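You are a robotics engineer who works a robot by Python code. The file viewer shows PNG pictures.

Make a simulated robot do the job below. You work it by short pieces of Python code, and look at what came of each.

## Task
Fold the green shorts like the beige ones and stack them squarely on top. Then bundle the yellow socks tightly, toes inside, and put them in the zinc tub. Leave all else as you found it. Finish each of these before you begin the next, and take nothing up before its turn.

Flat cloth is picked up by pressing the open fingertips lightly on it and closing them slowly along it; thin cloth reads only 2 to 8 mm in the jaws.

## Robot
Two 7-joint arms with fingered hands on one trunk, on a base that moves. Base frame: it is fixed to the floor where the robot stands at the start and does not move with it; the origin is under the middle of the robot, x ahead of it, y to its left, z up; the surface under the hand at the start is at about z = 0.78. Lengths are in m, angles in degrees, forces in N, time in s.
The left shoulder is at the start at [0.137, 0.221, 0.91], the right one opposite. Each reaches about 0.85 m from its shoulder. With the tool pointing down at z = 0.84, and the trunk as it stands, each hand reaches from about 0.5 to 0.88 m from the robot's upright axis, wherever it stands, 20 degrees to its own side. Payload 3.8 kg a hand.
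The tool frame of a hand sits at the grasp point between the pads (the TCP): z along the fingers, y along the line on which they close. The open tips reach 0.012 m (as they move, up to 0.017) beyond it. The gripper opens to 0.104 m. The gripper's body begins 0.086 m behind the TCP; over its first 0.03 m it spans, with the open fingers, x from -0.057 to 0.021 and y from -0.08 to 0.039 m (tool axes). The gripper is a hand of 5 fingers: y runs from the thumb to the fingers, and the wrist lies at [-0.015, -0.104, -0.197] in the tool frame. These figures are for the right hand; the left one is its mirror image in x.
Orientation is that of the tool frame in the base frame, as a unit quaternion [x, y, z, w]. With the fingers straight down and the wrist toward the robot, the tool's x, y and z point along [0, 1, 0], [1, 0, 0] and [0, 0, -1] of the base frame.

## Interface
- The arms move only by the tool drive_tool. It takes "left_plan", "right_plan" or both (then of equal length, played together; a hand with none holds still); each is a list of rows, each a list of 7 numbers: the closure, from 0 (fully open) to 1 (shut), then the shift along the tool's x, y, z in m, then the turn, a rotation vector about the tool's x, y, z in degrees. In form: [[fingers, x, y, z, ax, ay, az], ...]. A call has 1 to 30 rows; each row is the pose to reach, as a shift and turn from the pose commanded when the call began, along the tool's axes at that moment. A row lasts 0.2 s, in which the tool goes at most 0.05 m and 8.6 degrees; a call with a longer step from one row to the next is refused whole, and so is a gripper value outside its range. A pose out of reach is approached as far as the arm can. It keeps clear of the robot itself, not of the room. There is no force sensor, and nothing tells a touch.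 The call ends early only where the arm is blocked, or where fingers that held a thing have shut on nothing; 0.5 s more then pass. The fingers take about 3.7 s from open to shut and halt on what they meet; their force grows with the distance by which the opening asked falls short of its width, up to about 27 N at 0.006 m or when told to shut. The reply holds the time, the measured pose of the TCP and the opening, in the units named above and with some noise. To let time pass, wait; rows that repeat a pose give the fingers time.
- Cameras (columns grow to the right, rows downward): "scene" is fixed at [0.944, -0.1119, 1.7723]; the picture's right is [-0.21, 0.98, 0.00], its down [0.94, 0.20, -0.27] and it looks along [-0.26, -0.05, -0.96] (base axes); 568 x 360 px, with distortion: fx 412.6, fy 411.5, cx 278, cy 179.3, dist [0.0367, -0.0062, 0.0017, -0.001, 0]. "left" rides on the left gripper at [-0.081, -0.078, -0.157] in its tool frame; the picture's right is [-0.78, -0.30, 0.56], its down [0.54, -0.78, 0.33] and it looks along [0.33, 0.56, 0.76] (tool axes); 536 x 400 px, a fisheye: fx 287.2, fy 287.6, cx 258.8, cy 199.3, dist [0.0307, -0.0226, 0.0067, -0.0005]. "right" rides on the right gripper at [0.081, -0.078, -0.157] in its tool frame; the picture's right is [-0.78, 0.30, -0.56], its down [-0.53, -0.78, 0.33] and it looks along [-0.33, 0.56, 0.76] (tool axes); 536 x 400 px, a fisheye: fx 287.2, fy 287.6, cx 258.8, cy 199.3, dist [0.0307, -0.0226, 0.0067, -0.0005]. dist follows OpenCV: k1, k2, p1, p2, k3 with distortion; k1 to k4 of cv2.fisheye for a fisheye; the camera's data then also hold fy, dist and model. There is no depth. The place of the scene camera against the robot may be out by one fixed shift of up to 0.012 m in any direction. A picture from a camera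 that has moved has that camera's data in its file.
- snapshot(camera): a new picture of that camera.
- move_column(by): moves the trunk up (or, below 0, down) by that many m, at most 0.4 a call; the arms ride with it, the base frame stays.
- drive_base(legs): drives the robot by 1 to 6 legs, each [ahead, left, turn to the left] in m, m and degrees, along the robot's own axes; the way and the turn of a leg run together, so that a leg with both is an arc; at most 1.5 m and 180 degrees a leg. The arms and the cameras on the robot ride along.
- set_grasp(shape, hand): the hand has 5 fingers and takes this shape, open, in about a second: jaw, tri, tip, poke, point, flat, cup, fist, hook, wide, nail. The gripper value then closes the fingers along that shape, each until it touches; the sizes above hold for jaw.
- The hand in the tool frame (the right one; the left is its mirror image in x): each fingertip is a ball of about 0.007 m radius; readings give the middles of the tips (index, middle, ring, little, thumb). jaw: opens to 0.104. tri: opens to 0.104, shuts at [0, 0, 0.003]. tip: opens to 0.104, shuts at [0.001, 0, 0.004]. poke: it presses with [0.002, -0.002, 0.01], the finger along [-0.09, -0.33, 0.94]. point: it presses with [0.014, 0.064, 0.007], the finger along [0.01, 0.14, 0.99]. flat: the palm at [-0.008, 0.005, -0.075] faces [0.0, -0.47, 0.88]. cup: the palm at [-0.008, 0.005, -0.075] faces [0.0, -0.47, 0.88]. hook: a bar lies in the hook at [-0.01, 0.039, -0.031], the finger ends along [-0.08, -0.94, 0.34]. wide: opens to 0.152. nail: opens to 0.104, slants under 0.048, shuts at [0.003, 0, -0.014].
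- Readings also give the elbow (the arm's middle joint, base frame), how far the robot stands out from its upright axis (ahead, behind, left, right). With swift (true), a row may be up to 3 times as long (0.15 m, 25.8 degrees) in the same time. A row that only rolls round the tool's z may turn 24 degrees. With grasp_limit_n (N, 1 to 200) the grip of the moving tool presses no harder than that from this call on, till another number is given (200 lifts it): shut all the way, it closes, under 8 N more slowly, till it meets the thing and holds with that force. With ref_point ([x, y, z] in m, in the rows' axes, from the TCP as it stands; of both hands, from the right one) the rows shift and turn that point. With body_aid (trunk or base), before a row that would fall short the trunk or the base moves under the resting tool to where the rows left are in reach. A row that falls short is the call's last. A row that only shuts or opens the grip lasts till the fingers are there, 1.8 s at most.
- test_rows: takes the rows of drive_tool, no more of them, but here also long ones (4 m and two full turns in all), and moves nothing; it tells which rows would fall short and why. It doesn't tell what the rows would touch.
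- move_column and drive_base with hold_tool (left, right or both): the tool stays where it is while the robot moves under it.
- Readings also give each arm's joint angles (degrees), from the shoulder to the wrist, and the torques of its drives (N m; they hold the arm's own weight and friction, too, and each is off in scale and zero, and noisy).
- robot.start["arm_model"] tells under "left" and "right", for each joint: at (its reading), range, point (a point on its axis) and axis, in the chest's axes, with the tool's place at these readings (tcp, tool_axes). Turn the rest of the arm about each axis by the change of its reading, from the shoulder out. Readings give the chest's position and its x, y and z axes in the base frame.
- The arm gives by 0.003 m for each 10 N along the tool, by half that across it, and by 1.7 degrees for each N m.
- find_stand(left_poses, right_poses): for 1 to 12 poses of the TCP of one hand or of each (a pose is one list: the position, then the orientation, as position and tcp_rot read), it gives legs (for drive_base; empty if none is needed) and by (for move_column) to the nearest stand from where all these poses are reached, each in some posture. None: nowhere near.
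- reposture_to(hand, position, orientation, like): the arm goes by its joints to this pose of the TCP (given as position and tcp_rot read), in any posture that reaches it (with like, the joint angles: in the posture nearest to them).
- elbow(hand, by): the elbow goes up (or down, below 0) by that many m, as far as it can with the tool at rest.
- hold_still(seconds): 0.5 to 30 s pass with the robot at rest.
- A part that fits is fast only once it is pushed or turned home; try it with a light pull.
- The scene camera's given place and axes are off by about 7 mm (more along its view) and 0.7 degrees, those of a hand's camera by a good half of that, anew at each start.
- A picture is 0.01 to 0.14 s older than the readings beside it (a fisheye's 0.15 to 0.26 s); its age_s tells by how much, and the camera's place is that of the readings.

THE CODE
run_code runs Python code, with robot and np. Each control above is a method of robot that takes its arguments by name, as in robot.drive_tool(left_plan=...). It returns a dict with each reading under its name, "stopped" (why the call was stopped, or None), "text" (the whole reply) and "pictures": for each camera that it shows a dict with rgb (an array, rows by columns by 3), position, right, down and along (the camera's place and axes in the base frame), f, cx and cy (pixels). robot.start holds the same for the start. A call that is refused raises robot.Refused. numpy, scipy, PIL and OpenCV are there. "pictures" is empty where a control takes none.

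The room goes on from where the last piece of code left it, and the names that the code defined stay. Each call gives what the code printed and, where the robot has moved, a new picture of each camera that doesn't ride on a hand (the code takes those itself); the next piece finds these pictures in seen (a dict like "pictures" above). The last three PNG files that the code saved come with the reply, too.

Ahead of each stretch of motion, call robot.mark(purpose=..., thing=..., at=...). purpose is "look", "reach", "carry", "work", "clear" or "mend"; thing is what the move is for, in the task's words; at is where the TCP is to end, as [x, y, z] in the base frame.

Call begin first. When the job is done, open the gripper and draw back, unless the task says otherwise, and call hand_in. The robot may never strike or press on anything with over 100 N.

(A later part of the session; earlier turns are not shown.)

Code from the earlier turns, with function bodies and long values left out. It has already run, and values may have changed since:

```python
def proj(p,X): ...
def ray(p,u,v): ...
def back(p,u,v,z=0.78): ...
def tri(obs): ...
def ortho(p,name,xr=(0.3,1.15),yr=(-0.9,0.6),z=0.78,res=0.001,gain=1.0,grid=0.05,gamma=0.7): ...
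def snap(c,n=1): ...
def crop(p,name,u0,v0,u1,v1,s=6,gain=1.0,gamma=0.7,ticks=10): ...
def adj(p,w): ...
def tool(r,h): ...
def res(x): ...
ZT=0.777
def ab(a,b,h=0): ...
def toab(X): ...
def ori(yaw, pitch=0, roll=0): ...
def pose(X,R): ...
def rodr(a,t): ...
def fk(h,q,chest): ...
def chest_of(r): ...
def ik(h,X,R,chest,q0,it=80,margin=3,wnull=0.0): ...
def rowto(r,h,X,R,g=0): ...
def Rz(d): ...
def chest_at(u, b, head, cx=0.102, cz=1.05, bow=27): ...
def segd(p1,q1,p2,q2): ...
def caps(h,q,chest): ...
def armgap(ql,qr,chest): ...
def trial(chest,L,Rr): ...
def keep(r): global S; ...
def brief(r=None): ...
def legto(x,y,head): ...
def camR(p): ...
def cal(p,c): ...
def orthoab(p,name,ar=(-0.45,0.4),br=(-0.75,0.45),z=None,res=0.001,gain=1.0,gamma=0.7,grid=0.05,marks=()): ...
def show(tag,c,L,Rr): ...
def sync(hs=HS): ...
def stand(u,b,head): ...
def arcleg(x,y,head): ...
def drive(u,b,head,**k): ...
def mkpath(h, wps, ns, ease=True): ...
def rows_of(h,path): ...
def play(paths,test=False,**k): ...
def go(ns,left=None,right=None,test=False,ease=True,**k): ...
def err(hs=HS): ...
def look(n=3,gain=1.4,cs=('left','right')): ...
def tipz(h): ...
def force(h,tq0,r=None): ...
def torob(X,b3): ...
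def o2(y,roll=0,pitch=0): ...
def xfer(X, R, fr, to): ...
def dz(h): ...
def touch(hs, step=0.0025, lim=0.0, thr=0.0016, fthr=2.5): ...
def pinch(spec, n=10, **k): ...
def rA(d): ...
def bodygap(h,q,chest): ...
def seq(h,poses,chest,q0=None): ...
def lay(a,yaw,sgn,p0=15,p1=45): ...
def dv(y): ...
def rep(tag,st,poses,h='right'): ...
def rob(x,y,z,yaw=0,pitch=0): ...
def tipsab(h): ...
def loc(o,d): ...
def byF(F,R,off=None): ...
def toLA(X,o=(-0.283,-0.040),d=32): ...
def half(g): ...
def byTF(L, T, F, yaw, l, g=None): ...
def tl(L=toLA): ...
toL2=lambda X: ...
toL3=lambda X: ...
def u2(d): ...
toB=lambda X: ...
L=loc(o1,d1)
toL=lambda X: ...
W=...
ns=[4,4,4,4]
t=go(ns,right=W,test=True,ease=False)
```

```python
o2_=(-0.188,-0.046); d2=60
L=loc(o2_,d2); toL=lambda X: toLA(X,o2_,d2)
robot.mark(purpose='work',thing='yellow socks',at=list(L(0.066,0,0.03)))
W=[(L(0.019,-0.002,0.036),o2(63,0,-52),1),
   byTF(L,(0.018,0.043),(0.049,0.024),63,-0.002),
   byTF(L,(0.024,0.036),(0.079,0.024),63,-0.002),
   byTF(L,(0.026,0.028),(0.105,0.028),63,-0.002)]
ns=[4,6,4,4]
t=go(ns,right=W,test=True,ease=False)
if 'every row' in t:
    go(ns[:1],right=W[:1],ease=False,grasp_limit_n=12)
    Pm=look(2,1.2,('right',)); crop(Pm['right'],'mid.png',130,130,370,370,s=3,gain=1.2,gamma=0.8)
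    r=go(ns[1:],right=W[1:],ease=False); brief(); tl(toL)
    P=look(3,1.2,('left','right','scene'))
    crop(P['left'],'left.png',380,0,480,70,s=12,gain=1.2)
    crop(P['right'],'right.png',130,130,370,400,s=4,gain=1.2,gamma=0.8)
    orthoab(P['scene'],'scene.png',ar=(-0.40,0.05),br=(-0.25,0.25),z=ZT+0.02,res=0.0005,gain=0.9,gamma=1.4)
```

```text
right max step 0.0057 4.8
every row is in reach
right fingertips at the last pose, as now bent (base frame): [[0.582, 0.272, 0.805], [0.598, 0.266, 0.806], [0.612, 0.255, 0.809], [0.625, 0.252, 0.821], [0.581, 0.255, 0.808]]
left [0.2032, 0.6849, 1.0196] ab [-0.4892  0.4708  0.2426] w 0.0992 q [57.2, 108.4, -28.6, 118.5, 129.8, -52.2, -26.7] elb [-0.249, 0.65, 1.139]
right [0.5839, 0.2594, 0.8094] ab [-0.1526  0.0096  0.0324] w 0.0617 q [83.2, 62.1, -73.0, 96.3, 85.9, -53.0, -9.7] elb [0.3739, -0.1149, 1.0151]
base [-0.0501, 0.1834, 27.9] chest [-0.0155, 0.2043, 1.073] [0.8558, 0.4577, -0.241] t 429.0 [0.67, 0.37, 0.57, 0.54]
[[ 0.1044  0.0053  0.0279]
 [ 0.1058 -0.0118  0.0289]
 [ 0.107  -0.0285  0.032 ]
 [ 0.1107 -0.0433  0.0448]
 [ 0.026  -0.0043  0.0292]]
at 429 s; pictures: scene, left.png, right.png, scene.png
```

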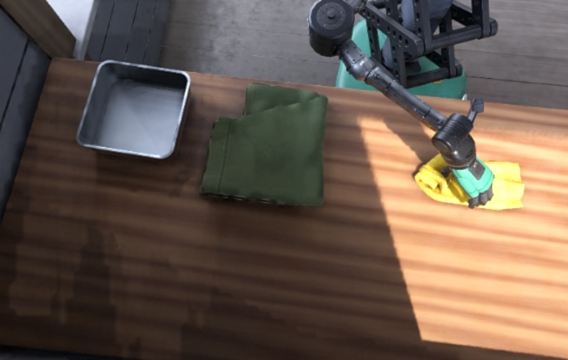

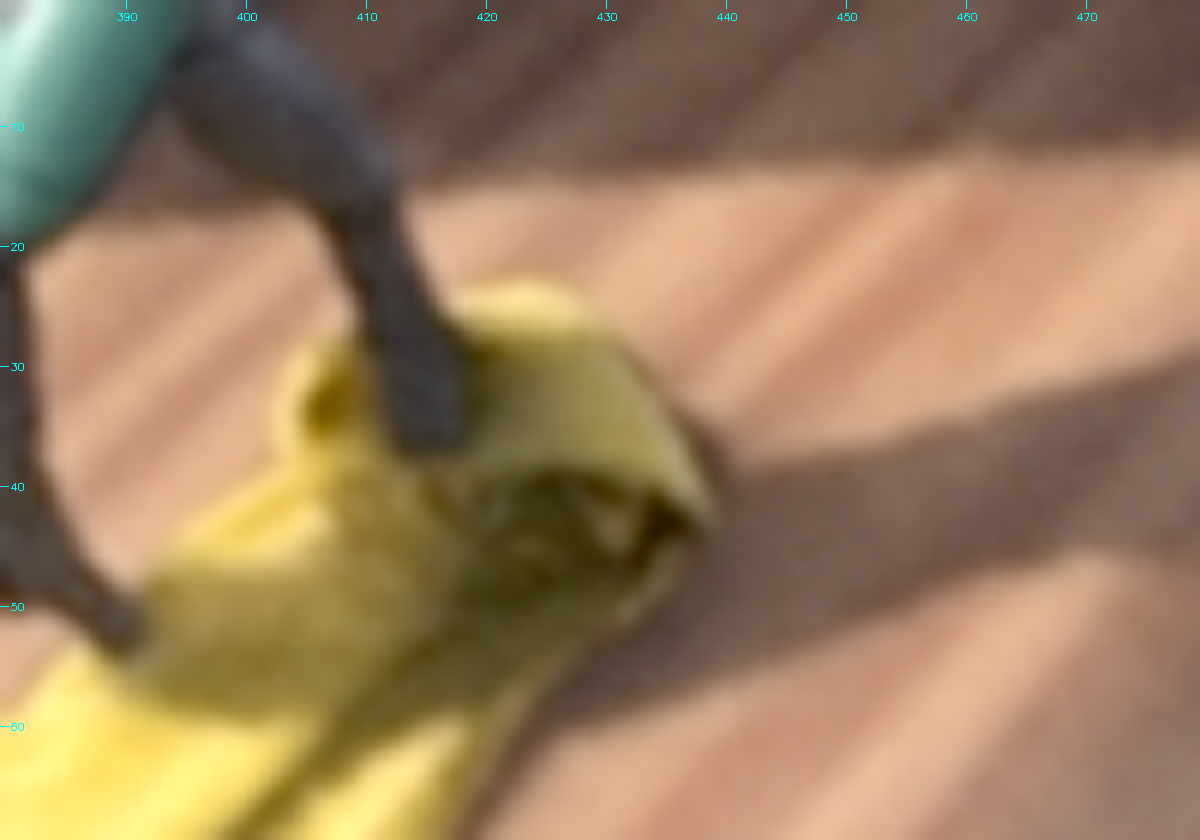

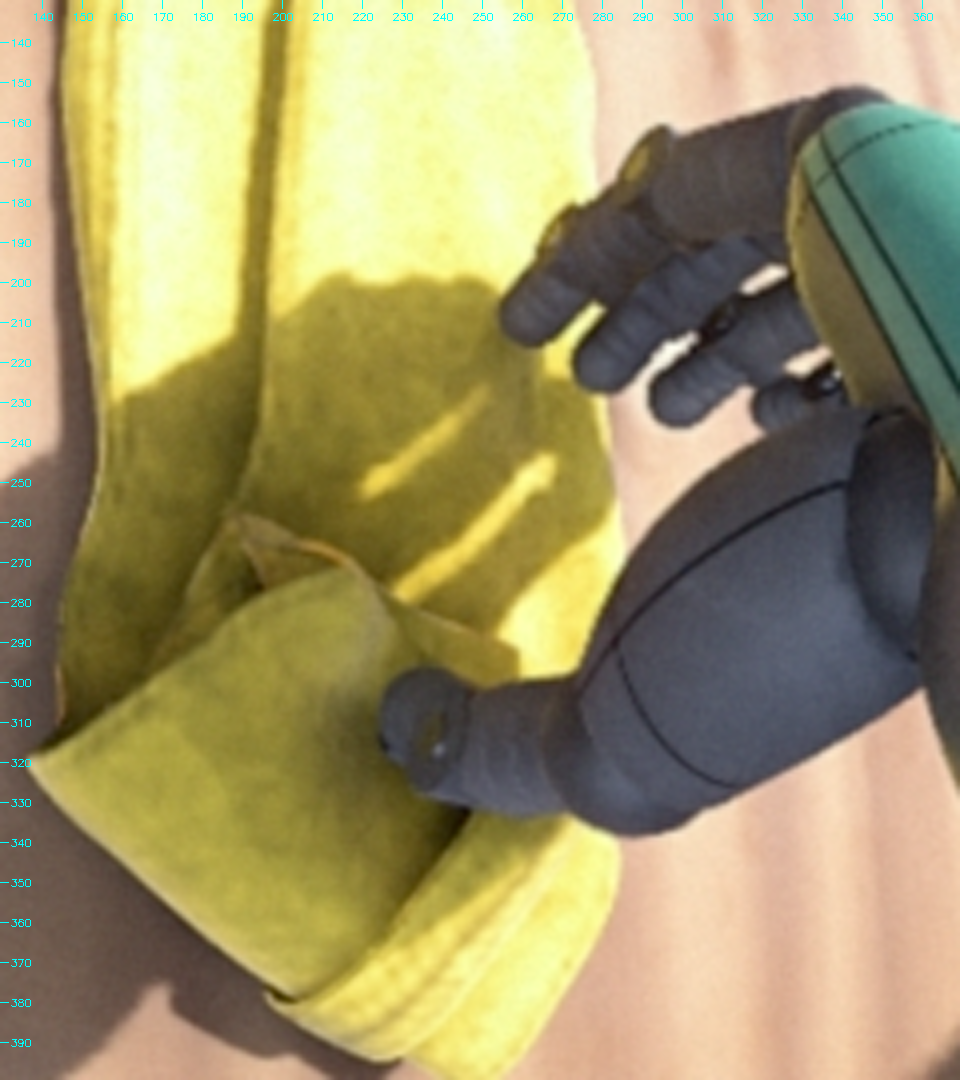

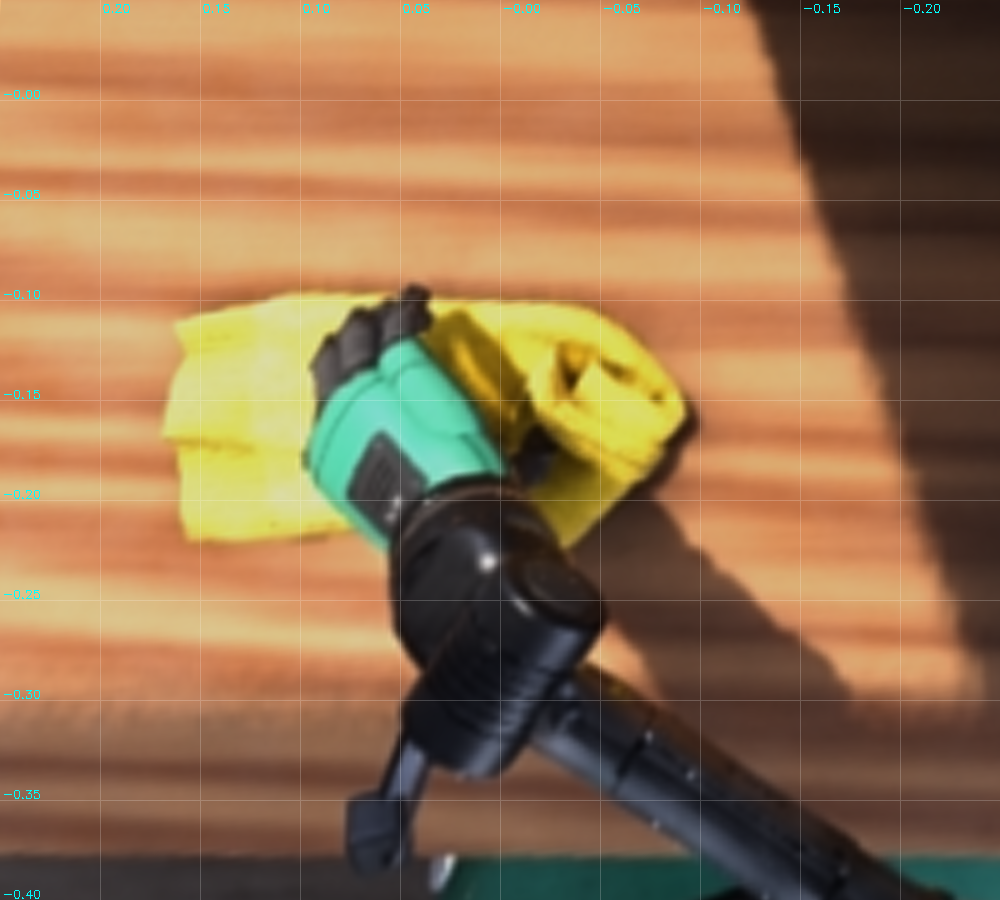

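```python
for nm,uv,h in [('rearL',(136,320),0.010),('rearM',(198,380),0.015),('rearR',(228,397),0.015),('frontL',(188,258),0.025),('frontM',(218,272),0.035),('frontR',(258,293),0.025),('Rend',(283,345),0.035),('edgeA',(152,250),0.003),('edgeB',(196,230),0.008),('edgeOut',(280,230),0.004)]:
    X=back(P['right'],*uv,ZT+h); print(nm,toL(X),toab(X).round(3))
crop(P['scene'],'scene.png',400,135,500,215,s=12,gain=0.9,gamma=1.5)
orthoab(P['right'],'o2.png',ar=(-0.27,-0.05),br=(-0.13,0.2),z=ZT+0.02,res=0.0003,gain=1.0,gamma=1.0)
```

```text
rearL [-0.0073  0.0421  0.01  ] [-0.228 -0.031  0.01 ]
rearM [-0.0244 -0.0088  0.015 ] [-0.193 -0.071  0.015]
rearR [-0.0281 -0.0339  0.015 ] [-0.173 -0.087  0.015]
frontL [0.0401 0.0349 0.025 ] [-0.198  0.006  0.025]
frontM [0.0394 0.0171 0.035 ] [-0.183 -0.003  0.035]
frontR [ 0.0449 -0.0195  0.025 ] [-0.149 -0.017  0.025]
Rend [ 0.0178 -0.0463  0.035 ] [-0.139 -0.054  0.035]
edgeA [0.0382 0.0538 0.003 ] [-0.215  0.014  0.003]
edgeB [0.0664 0.0352 0.008 ] [-0.185  0.029  0.008]
edgeOut [ 0.1119 -0.0298  0.004 ] [-0.106  0.036  0.004]
at 429 s; pictures: scene.png, o2.png
```

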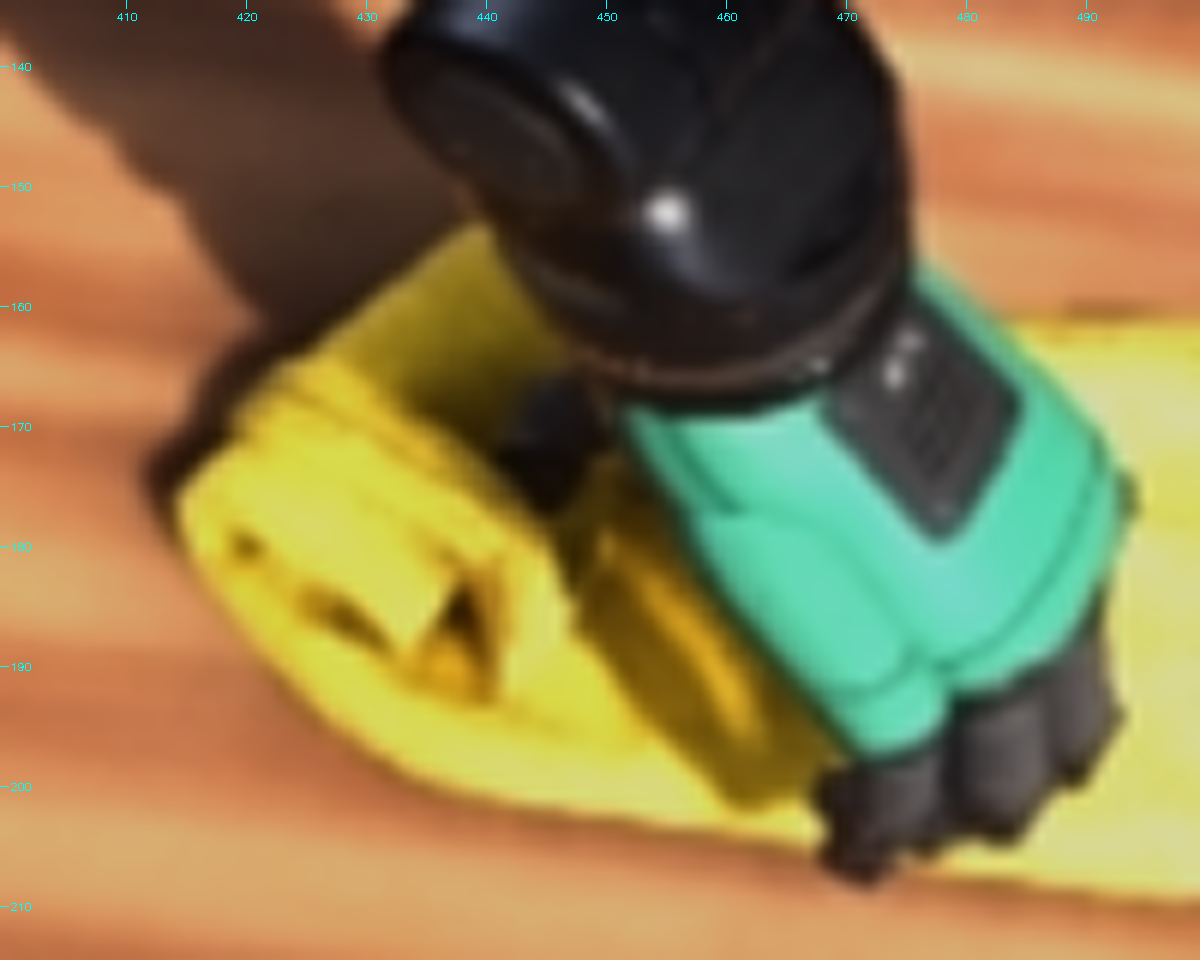

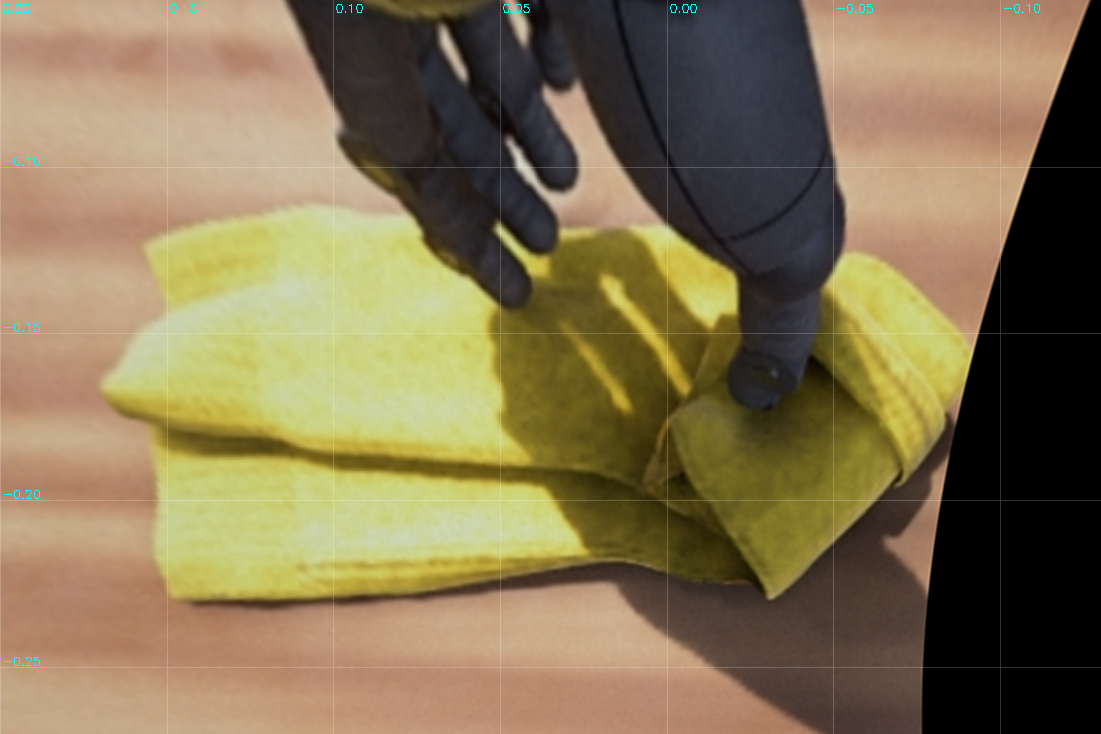

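```python
o3=(-0.195,-0.066); d3=52
L3=loc(o3,d3)
W=[byTF(L3,(-0.015,0.0055),(0.045,0.03),52,0.004),byTF(L3,(0.025,0.015),(0.04,0.027),52,0.004,g=1),(ab(-0.165,-0.01,0.06),o2(68,0,-15),1),(ab(-0.162,0.045,0.042),o2(84,0,-52),1)]
t=go([3,3,3,3],right=W,test=True,ease=False)
```

```text
right max step 0.0365 18.6
every row is in reach
right fingertips at the last pose, as now bent (base frame): [[0.566, 0.315, 0.785], [0.583, 0.315, 0.785], [0.6, 0.318, 0.787], [0.615, 0.329, 0.793], [0.571, 0.267, 0.848]]
at 429 s; pictures: scene
```

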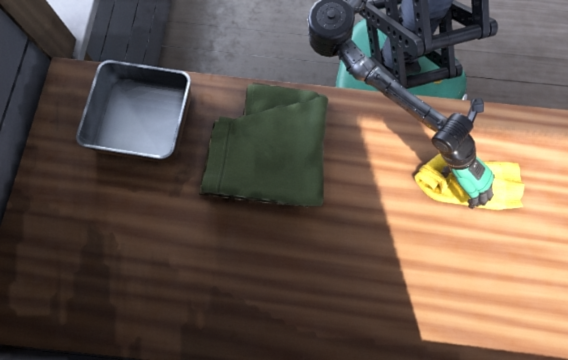

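```python
L2=L
L=L3; toL=lambda X: toLA(X,o3,d3)
robot.mark(purpose='reach',thing='yellow socks',at=list(L(0.014,0,0.035)))
W=[byTF(L2,(0.022,0.052),(0.100,0.058),62,-0.002),
   byTF(L,(-0.010,0.046),(0.058,0.064),55,0.006),
   byTF(L,(-0.020,0.018),(0.042,0.048),52,0.006)]
ns=[3,4,3]
t=go(ns,right=W,test=True)
if 'every row' in t:
    r=go(ns,right=W); brief(); tl(toL)
    P=look(3,1.2,('left','right','scene'))
    crop(P['left'],'left.png',380,0,480,70,s=12,gain=1.2)
    crop(P['right'],'right.png',130,130,370,370,s=4,gain=1.2,gamma=0.8)
    orthoab(P['scene'],'scene.png',ar=(-0.30,-0.05),br=(-0.15,0.2),z=ZT+0.02,res=0.0003,gain=0.9,gamma=1.4)
```

```text
right max step 0.0224 4.0
every row is in reach
right fingertips at the last pose, as now bent (base frame): [[0.564, 0.226, 0.827], [0.578, 0.216, 0.827], [0.592, 0.207, 0.831], [0.603, 0.196, 0.843], [0.531, 0.162, 0.793]]
left [0.2032, 0.685, 1.0195] ab [-0.4891  0.4709  0.2425] w 0.0992 q [57.2, 108.4, -28.6, 118.5, 129.8, -52.2, -26.7] elb [-0.249, 0.65, 1.139]
right [0.5496, 0.1906, 0.8134] ab [-0.1936 -0.0554  0.0364] w 0.0542 q [68.0, 91.0, -75.4, 120.0, 71.5, -8.5, 8.5] elb [0.281, -0.2191, 1.0561]
base [-0.0501, 0.1834, 27.9] chest [-0.0155, 0.2044, 1.073] [0.8558, 0.4577, -0.2411] t 431.4 [0.59, 0.37, 0.57, 0.58]
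[[ 0.0419  0.0109  0.0474]
 [ 0.0408 -0.0057  0.0483]
 [ 0.0399 -0.022   0.0518]
 [ 0.0363 -0.0369  0.0629]
 [-0.021   0.0056  0.0181]]
at 431 s; pictures: scene, left.png, right.png, scene.png
```

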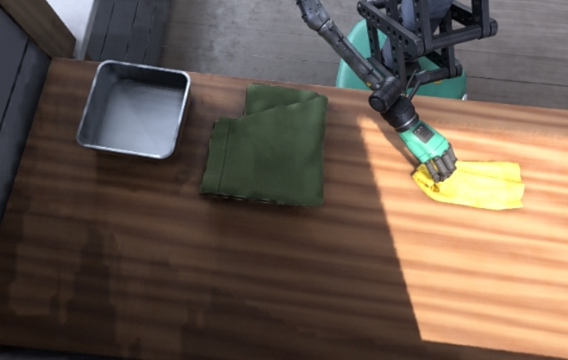

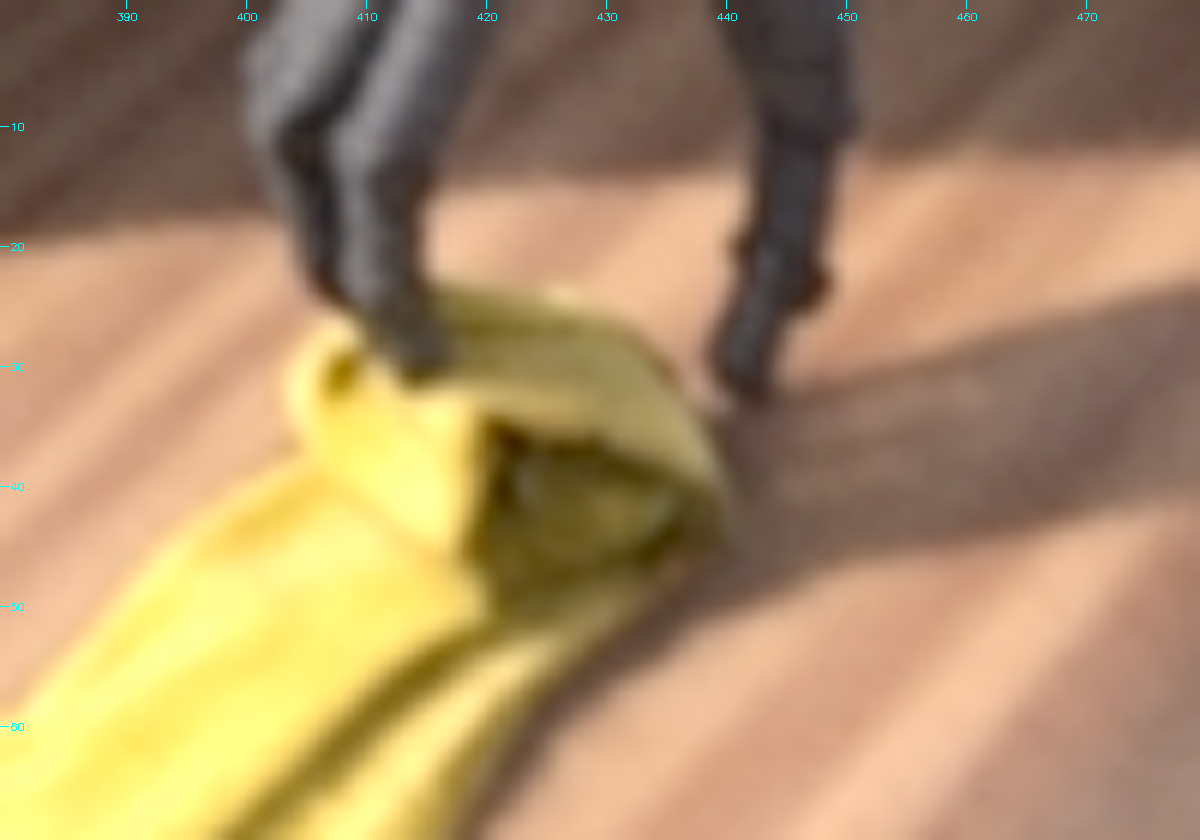

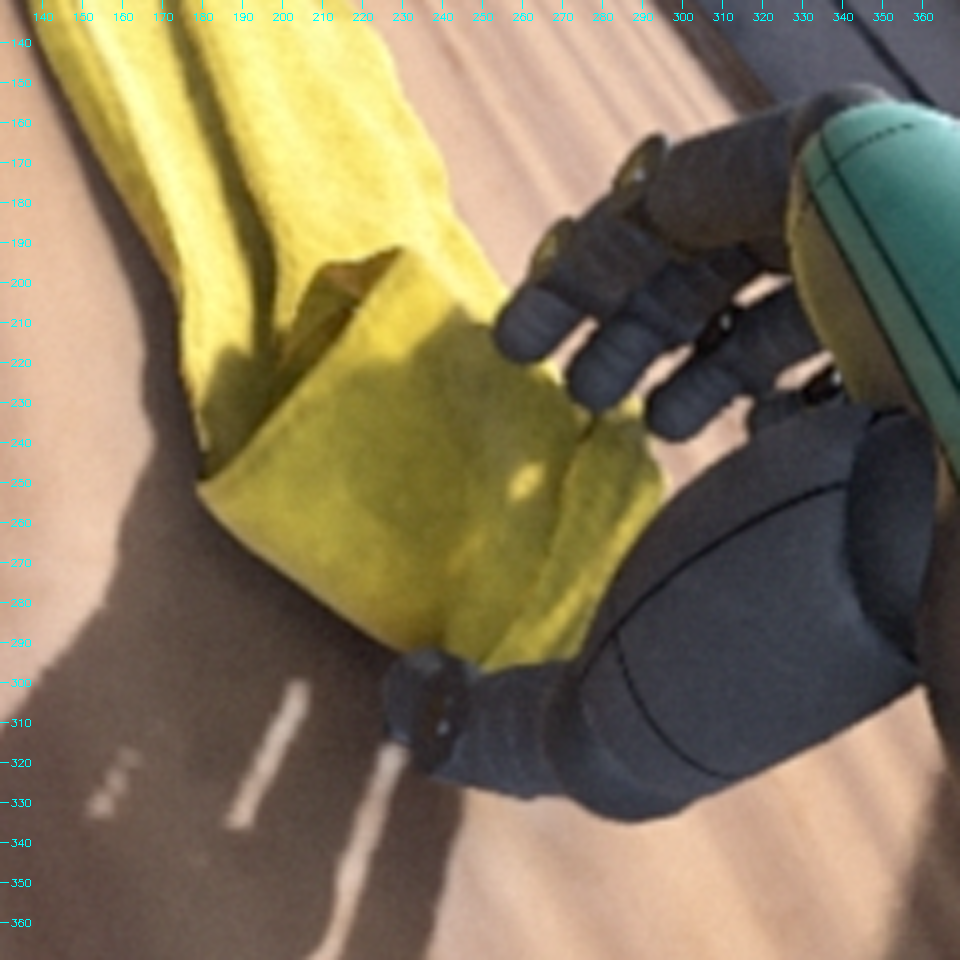

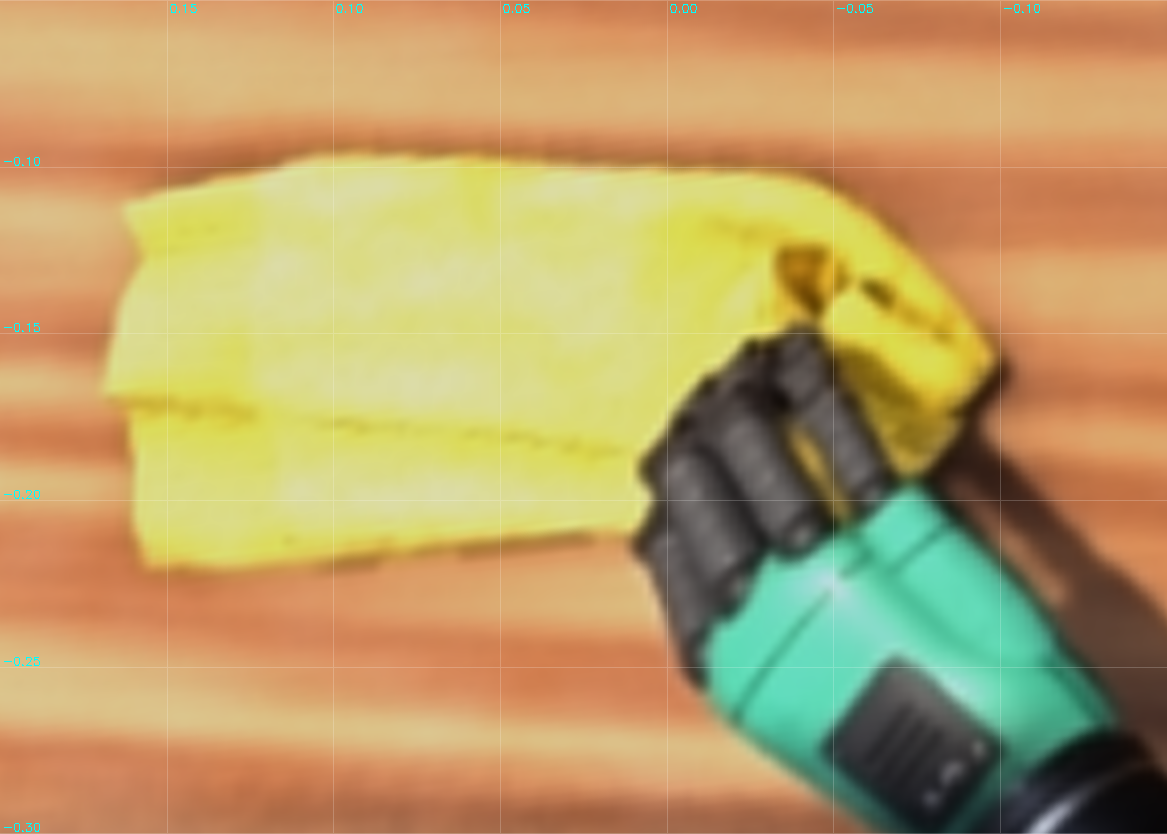

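```python
robot.mark(purpose='work',thing='yellow socks',at=list(L(0.029,0.004,0.024)))
W=[byTF(L,(-0.020,0.0055),(0.044,0.029),52,0.004),
   byTF(L,(0.003,0.0055),(0.043,0.026),52,0.004),
   byTF(L,(0.018,0.011),(0.040,0.024),52,0.004),
   byTF(L,(0.024,0.016),(0.038,0.024),52,0.004,g=1)]
ns=[3,5,5,4]
t=go(ns,right=W,test=True,ease=False)
if 'every row' in t:
    r=go(ns,right=W,ease=False,grasp_limit_n=12); brief(); tl(toL)
    P=look(3,1.2,('left','right','scene'))
    crop(P['left'],'left.png',380,0,480,70,s=12,gain=1.2)
    crop(P['right'],'right.png',130,130,370,370,s=4,gain=1.2,gamma=0.8)
    orthoab(P['scene'],'scene.png',ar=(-0.30,-0.05),br=(-0.15,0.2),z=ZT+0.02,res=0.0003,gain=0.9,gamma=1.4)
```

```text
right max step 0.007 1.9
every row is in reach
right fingertips at the last pose, as now bent (base frame): [[0.573, 0.237, 0.814], [0.588, 0.228, 0.814], [0.602, 0.218, 0.818], [0.611, 0.207, 0.829], [0.546, 0.182, 0.78]]
left [0.2031, 0.685, 1.0195] ab [-0.4892  0.4709  0.2425] w 0.0992 q [57.2, 108.4, -28.6, 118.5, 129.8, -52.2, -26.7] elb [-0.249, 0.65, 1.139]
right [0.5622, 0.2065, 0.8] ab [-0.1794 -0.0409  0.023 ] w 0.0152 q [58.2, 86.6, -68.0, 116.2, 48.9, -4.0, 28.5] elb [0.2939, -0.209, 1.039]
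base [-0.0501, 0.1834, 27.9] chest [-0.0156, 0.2044, 1.073] [0.8558, 0.4577, -0.241] t 435.5 [0.59, 0.37, 0.57, 0.58]
[[ 0.0436  0.0091  0.0264]
 [ 0.0435 -0.0084  0.0269]
 [ 0.0387 -0.0251  0.0282]
 [ 0.0348 -0.0398  0.0392]
 [ 0.0212  0.0037  0.0171]]
at 436 s; pictures: scene, left.png, right.png, scene.png
```

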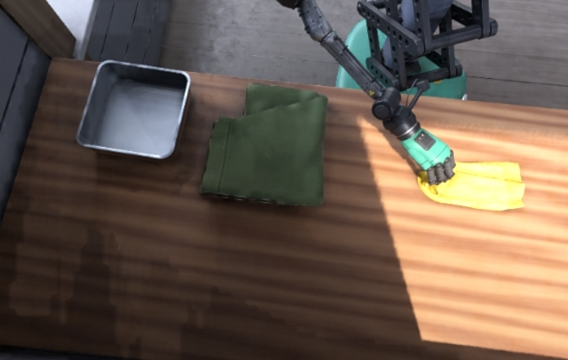

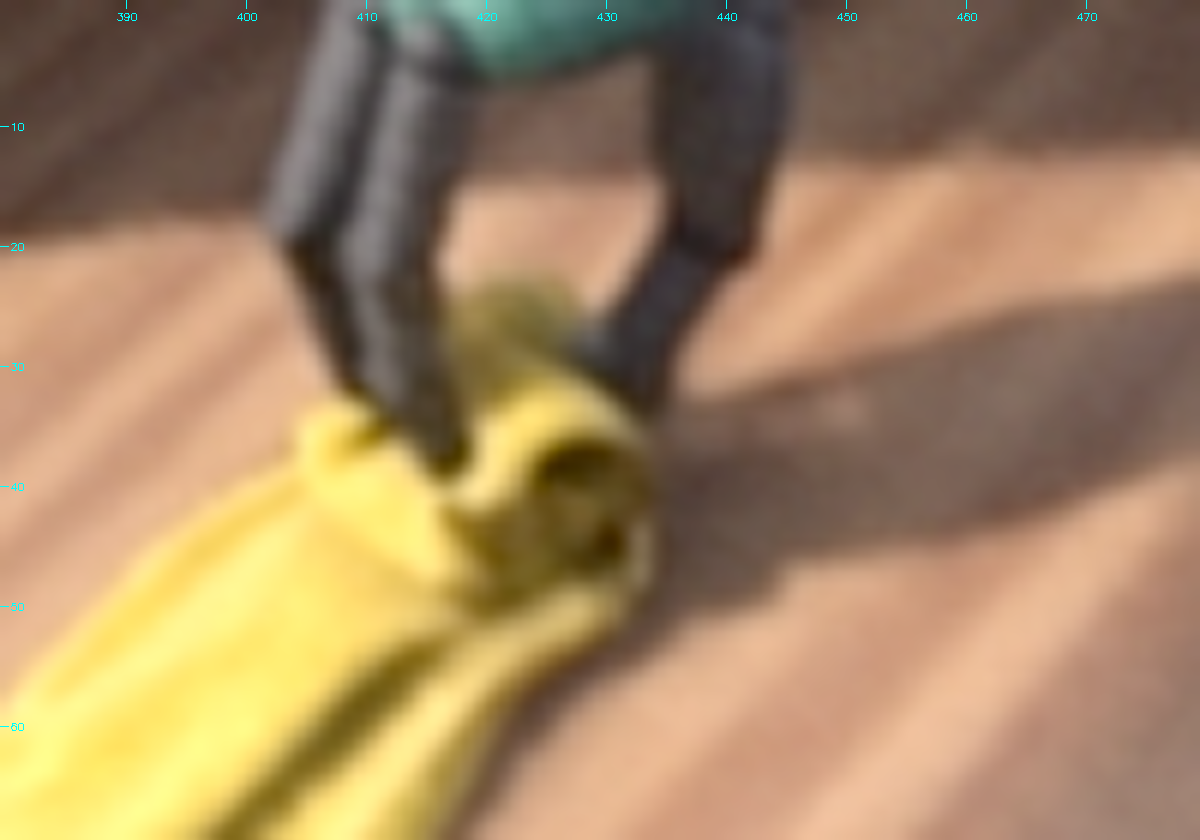

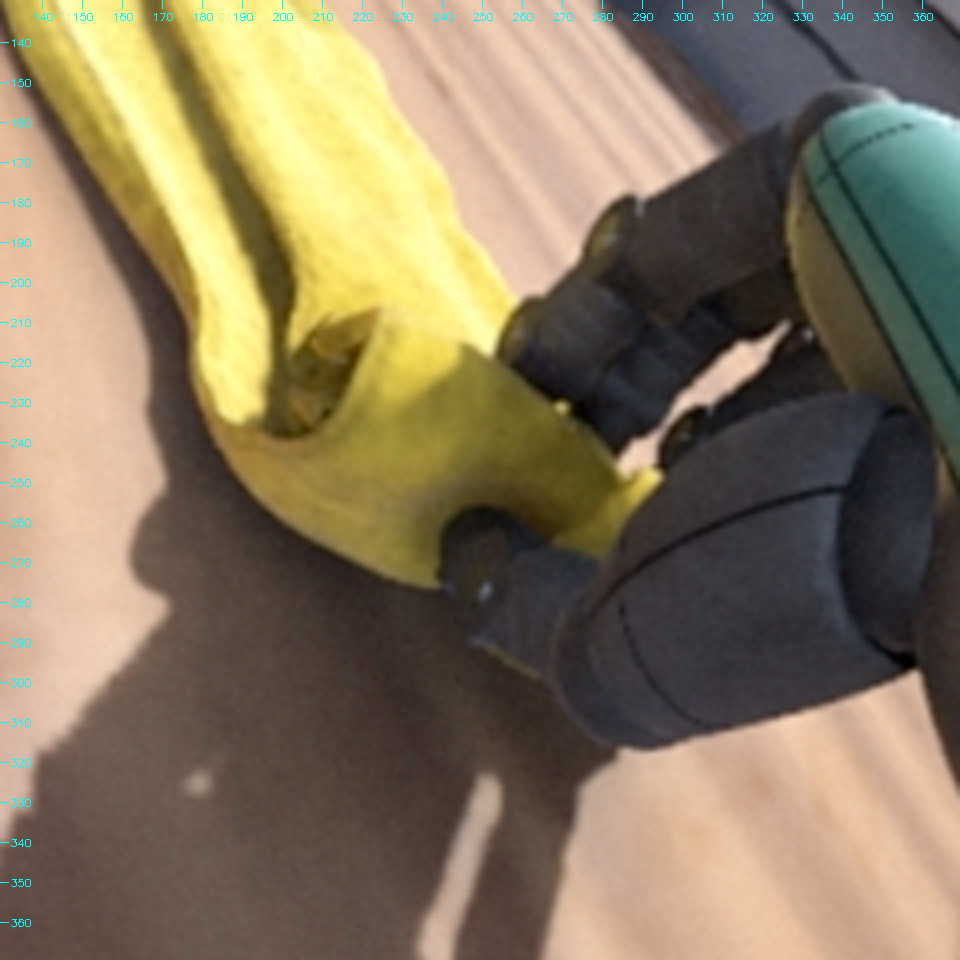

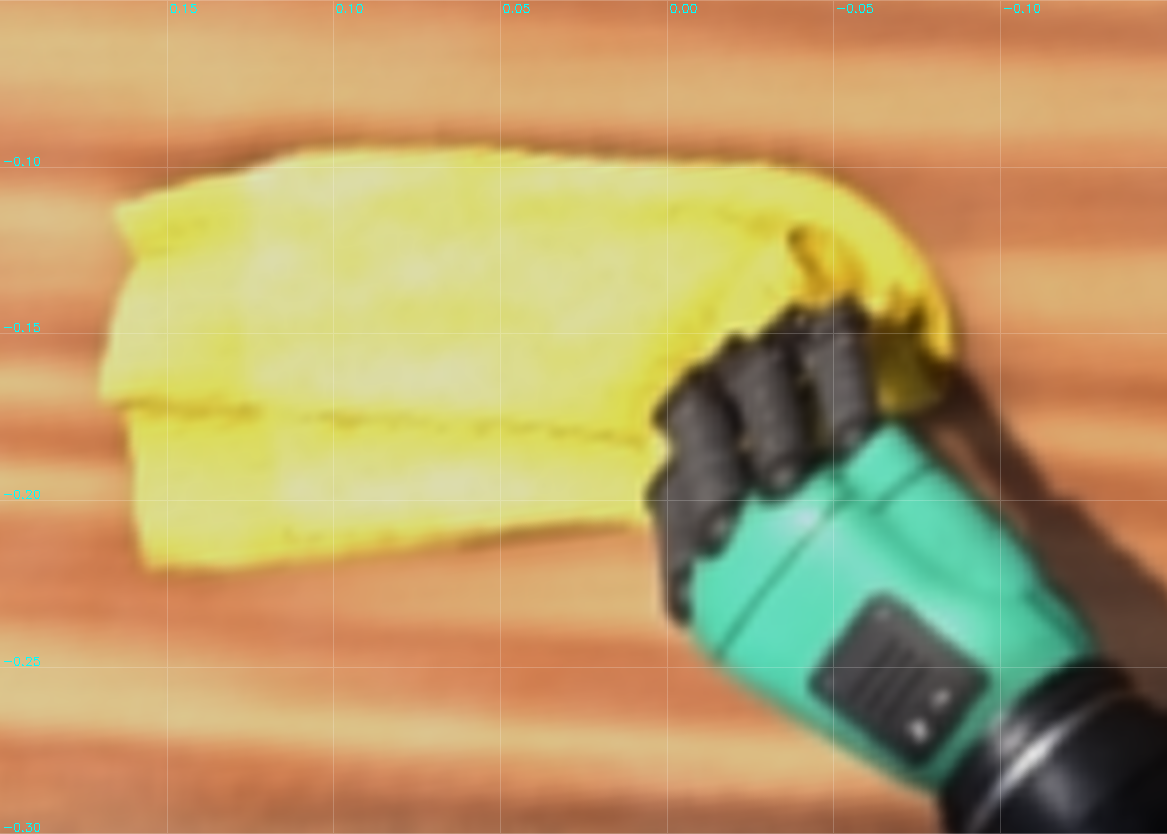

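```python
robot.mark(purpose='work',thing='yellow socks',at=list(ab(-0.158,0.016,0.043)))
W=[(ab(-0.178,-0.039,0.038),o2(56,0,10),1),(ab(-0.171,-0.026,0.050),o2(64,0,-13),1),(ab(-0.163,-0.006,0.052),o2(75,0,-36),1),(ab(-0.158,0.016,0.043),o2(86,0,-54),1)]
ns=[4,4,4,4]
t=go(ns,right=W,test=True,ease=False)
if 'every row' in t:
    r=go(ns,right=W,ease=False,grasp_limit_n=12); brief(); print(np.round(tipsab('right'),4))
    P=look(3,1.2,('left','right','scene'))
    crop(P['left'],'left.png',360,0,460,80,s=12,gain=1.2)
    crop(P['right'],'right.png',130,130,370,370,s=4,gain=1.2,gamma=0.8)
    orthoab(P['scene'],'scene.png',ar=(-0.30,-0.05),br=(-0.15,0.2),z=ZT+0.02,res=0.0003,gain=0.9,gamma=1.4)
```

```text
right max step 0.0067 6.4
every row is in reach
right fingertips at the last pose, as now bent (base frame): [[0.572, 0.27, 0.806], [0.589, 0.271, 0.806], [0.606, 0.271, 0.811], [0.621, 0.283, 0.817], [0.577, 0.259, 0.827]]
left [0.2032, 0.685, 1.0195] ab [-0.4891  0.4709  0.2425] w 0.0992 q [57.2, 108.4, -28.5, 118.5, 129.8, -52.2, -26.7] elb [-0.249, 0.65, 1.139]
right [0.5785, 0.2651, 0.8198] ab [-0.1574  0.0158  0.0428] w 0.0124 q [103.1, 21.2, -97.1, 54.6, 85.2, -98.4, -30.3] elb [0.4091, 0.092, 1.056]
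base [-0.0501, 0.1834, 27.9] chest [-0.0155, 0.2044, 1.073] [0.8558, 0.4577, -0.241] t 439.7 [0.7, 0.37, 0.57, 0.37]
[[-0.1632  0.0196  0.0295]
 [-0.1469  0.0197  0.0312]
 [-0.1289  0.019   0.0365]
 [-0.1132  0.0277  0.0418]
 [-0.1604  0.0077  0.0512]]
at 445 s; pictures: scene, left.png, right.png, scene.png
```

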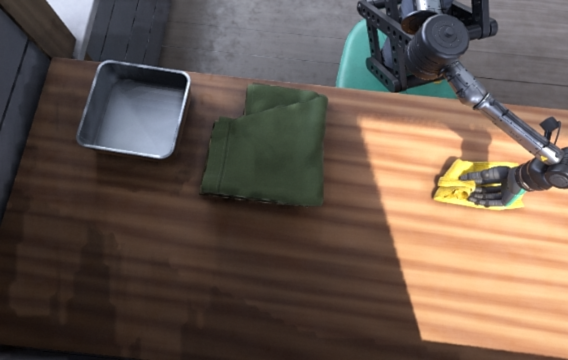

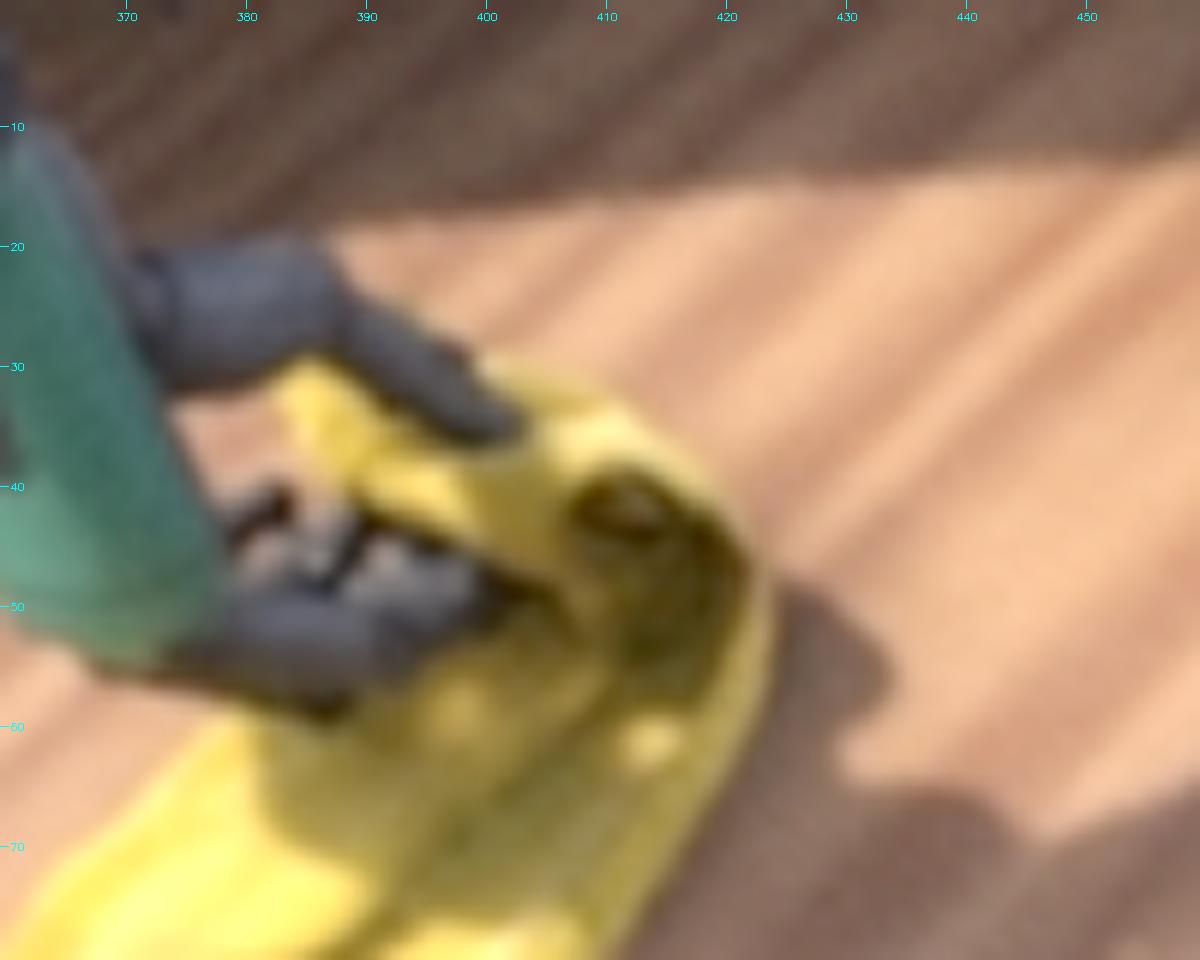

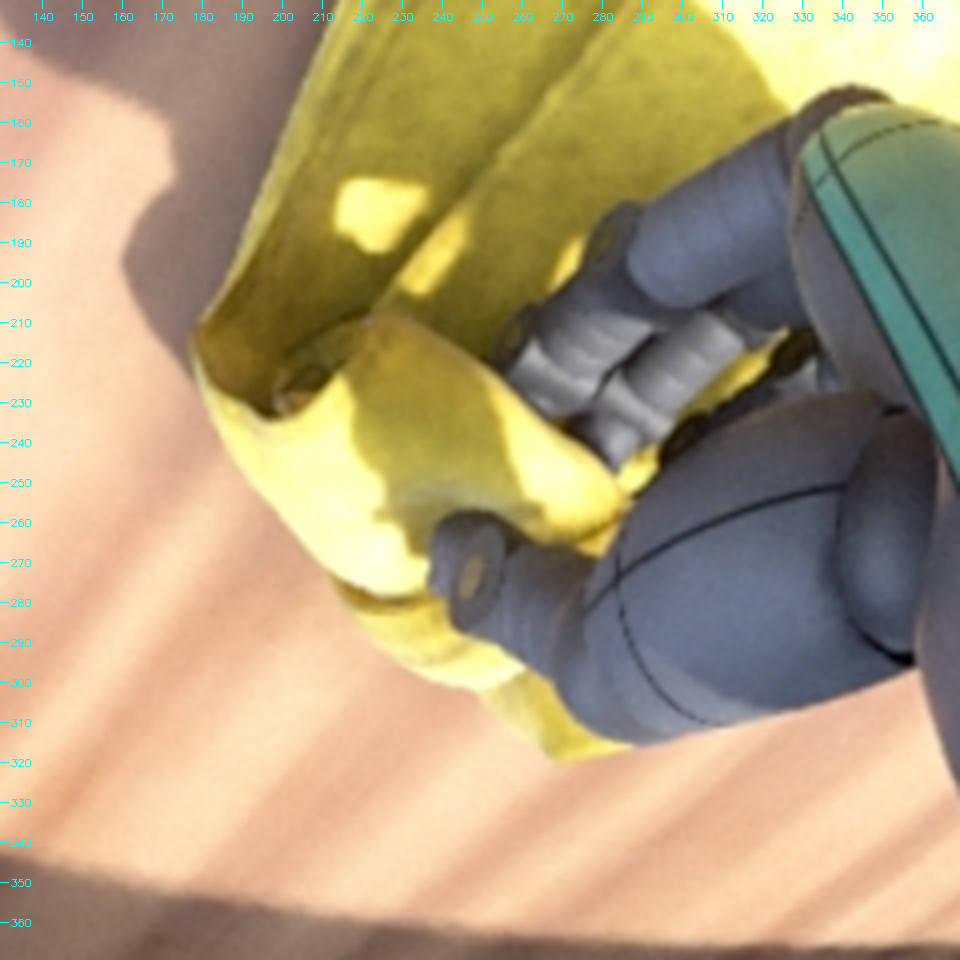

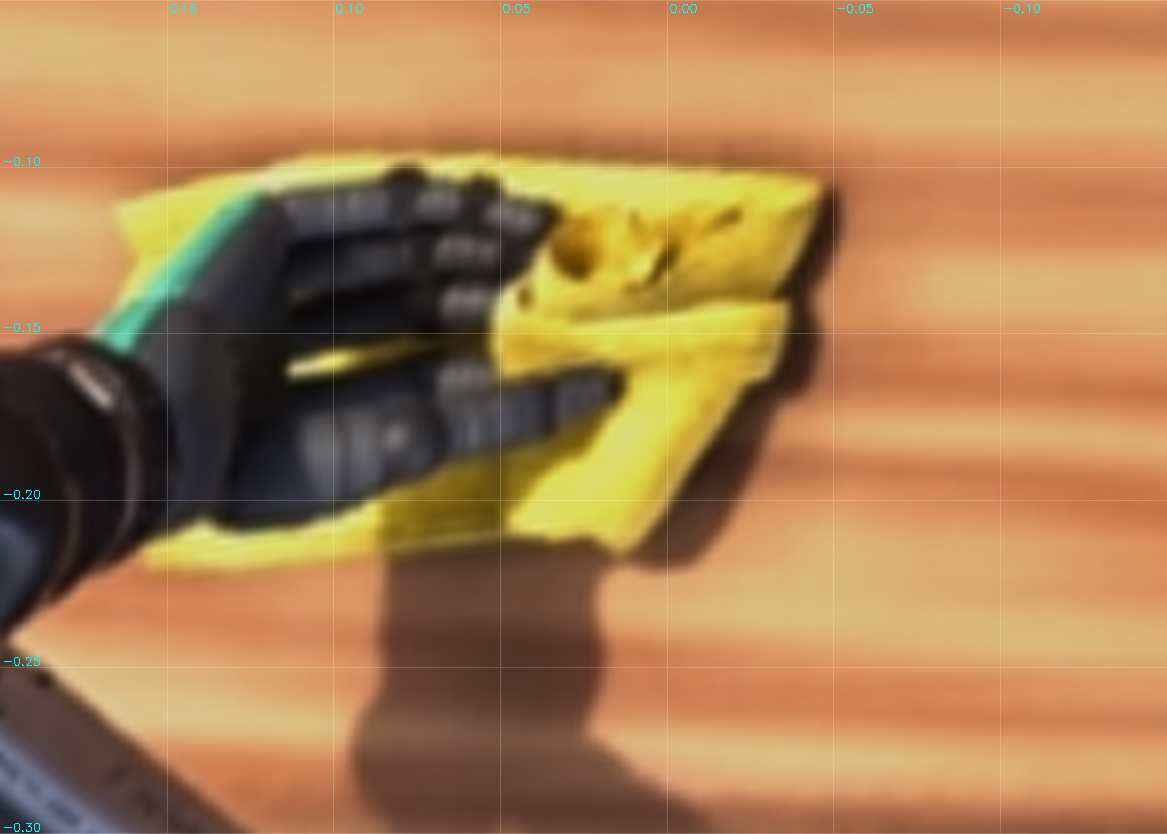

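```python
o4=(-0.157,0.016); d4=92
L=loc(o4,d4); toL=lambda X: toLA(X,o4,d4)
robot.mark(purpose='work',thing='yellow socks',at=list(L(0.066,0,0.033)))
W=[(L(0.018,0.0,0.040),o2(96,0,-50),1),
   byTF(L,(0.018,0.048),(0.053,0.025),96,0.0),
   byTF(L,(0.026,0.040),(0.083,0.025),95,0.0),
   byTF(L,(0.029,0.031),(0.110,0.029),94,0.0)]
ns=[4,6,4,4]
t=go(ns,right=W,test=True,ease=False)
if 'every row' in t:
    go(ns[:1],right=W[:1],ease=False,grasp_limit_n=12)
    r=go(ns[1:],right=W[1:],ease=False); brief(); tl(toL)
    P=look(3,1.2,('left','right','scene'))
    crop(P['left'],'left.png',345,10,445,90,s=12,gain=1.2)
    crop(P['right'],'right.png',110,110,370,400,s=4,gain=1.2,gamma=0.8)
    orthoab(P['scene'],'scene.png',ar=(-0.30,-0.05),br=(-0.15,0.2),z=ZT+0.02,res=0.0003,gain=0.9,gamma=1.4)
```

```text
right max step 0.005 4.6
every row is in reach
right fingertips at the last pose, as now bent (base frame): [[0.562, 0.346, 0.806], [0.579, 0.348, 0.807], [0.596, 0.347, 0.81], [0.611, 0.352, 0.822], [0.57, 0.323, 0.809]]
left [0.2032, 0.6851, 1.0195] ab [-0.4891  0.471   0.2425] w 0.0992 q [57.1, 108.3, -28.7, 118.5, 129.7, -52.0, -26.7] elb [-0.249, 0.65, 1.139]
right [0.5704, 0.3349, 0.8106] ab [-0.1585  0.0861  0.0336] w 0.067 q [88.4, 43.7, -75.2, 75.8, 103.1, -64.9, -46.4] elb [0.4061, -0.026, 1.01]
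base [-0.0501, 0.1834, 27.9] chest [-0.0157, 0.2043, 1.0738] [0.856, 0.4578, -0.24] t 450.1 [0.68, 0.37, 0.57, 0.47]
[[ 0.1084  0.0064  0.029 ]
 [ 0.1102 -0.0105  0.0287]
 [ 0.1111 -0.0272  0.0331]
 [ 0.1123 -0.0415  0.045 ]
 [ 0.0253 -0.0014  0.0315]]
at 450 s; pictures: scene, left.png, right.png, scene.png
```

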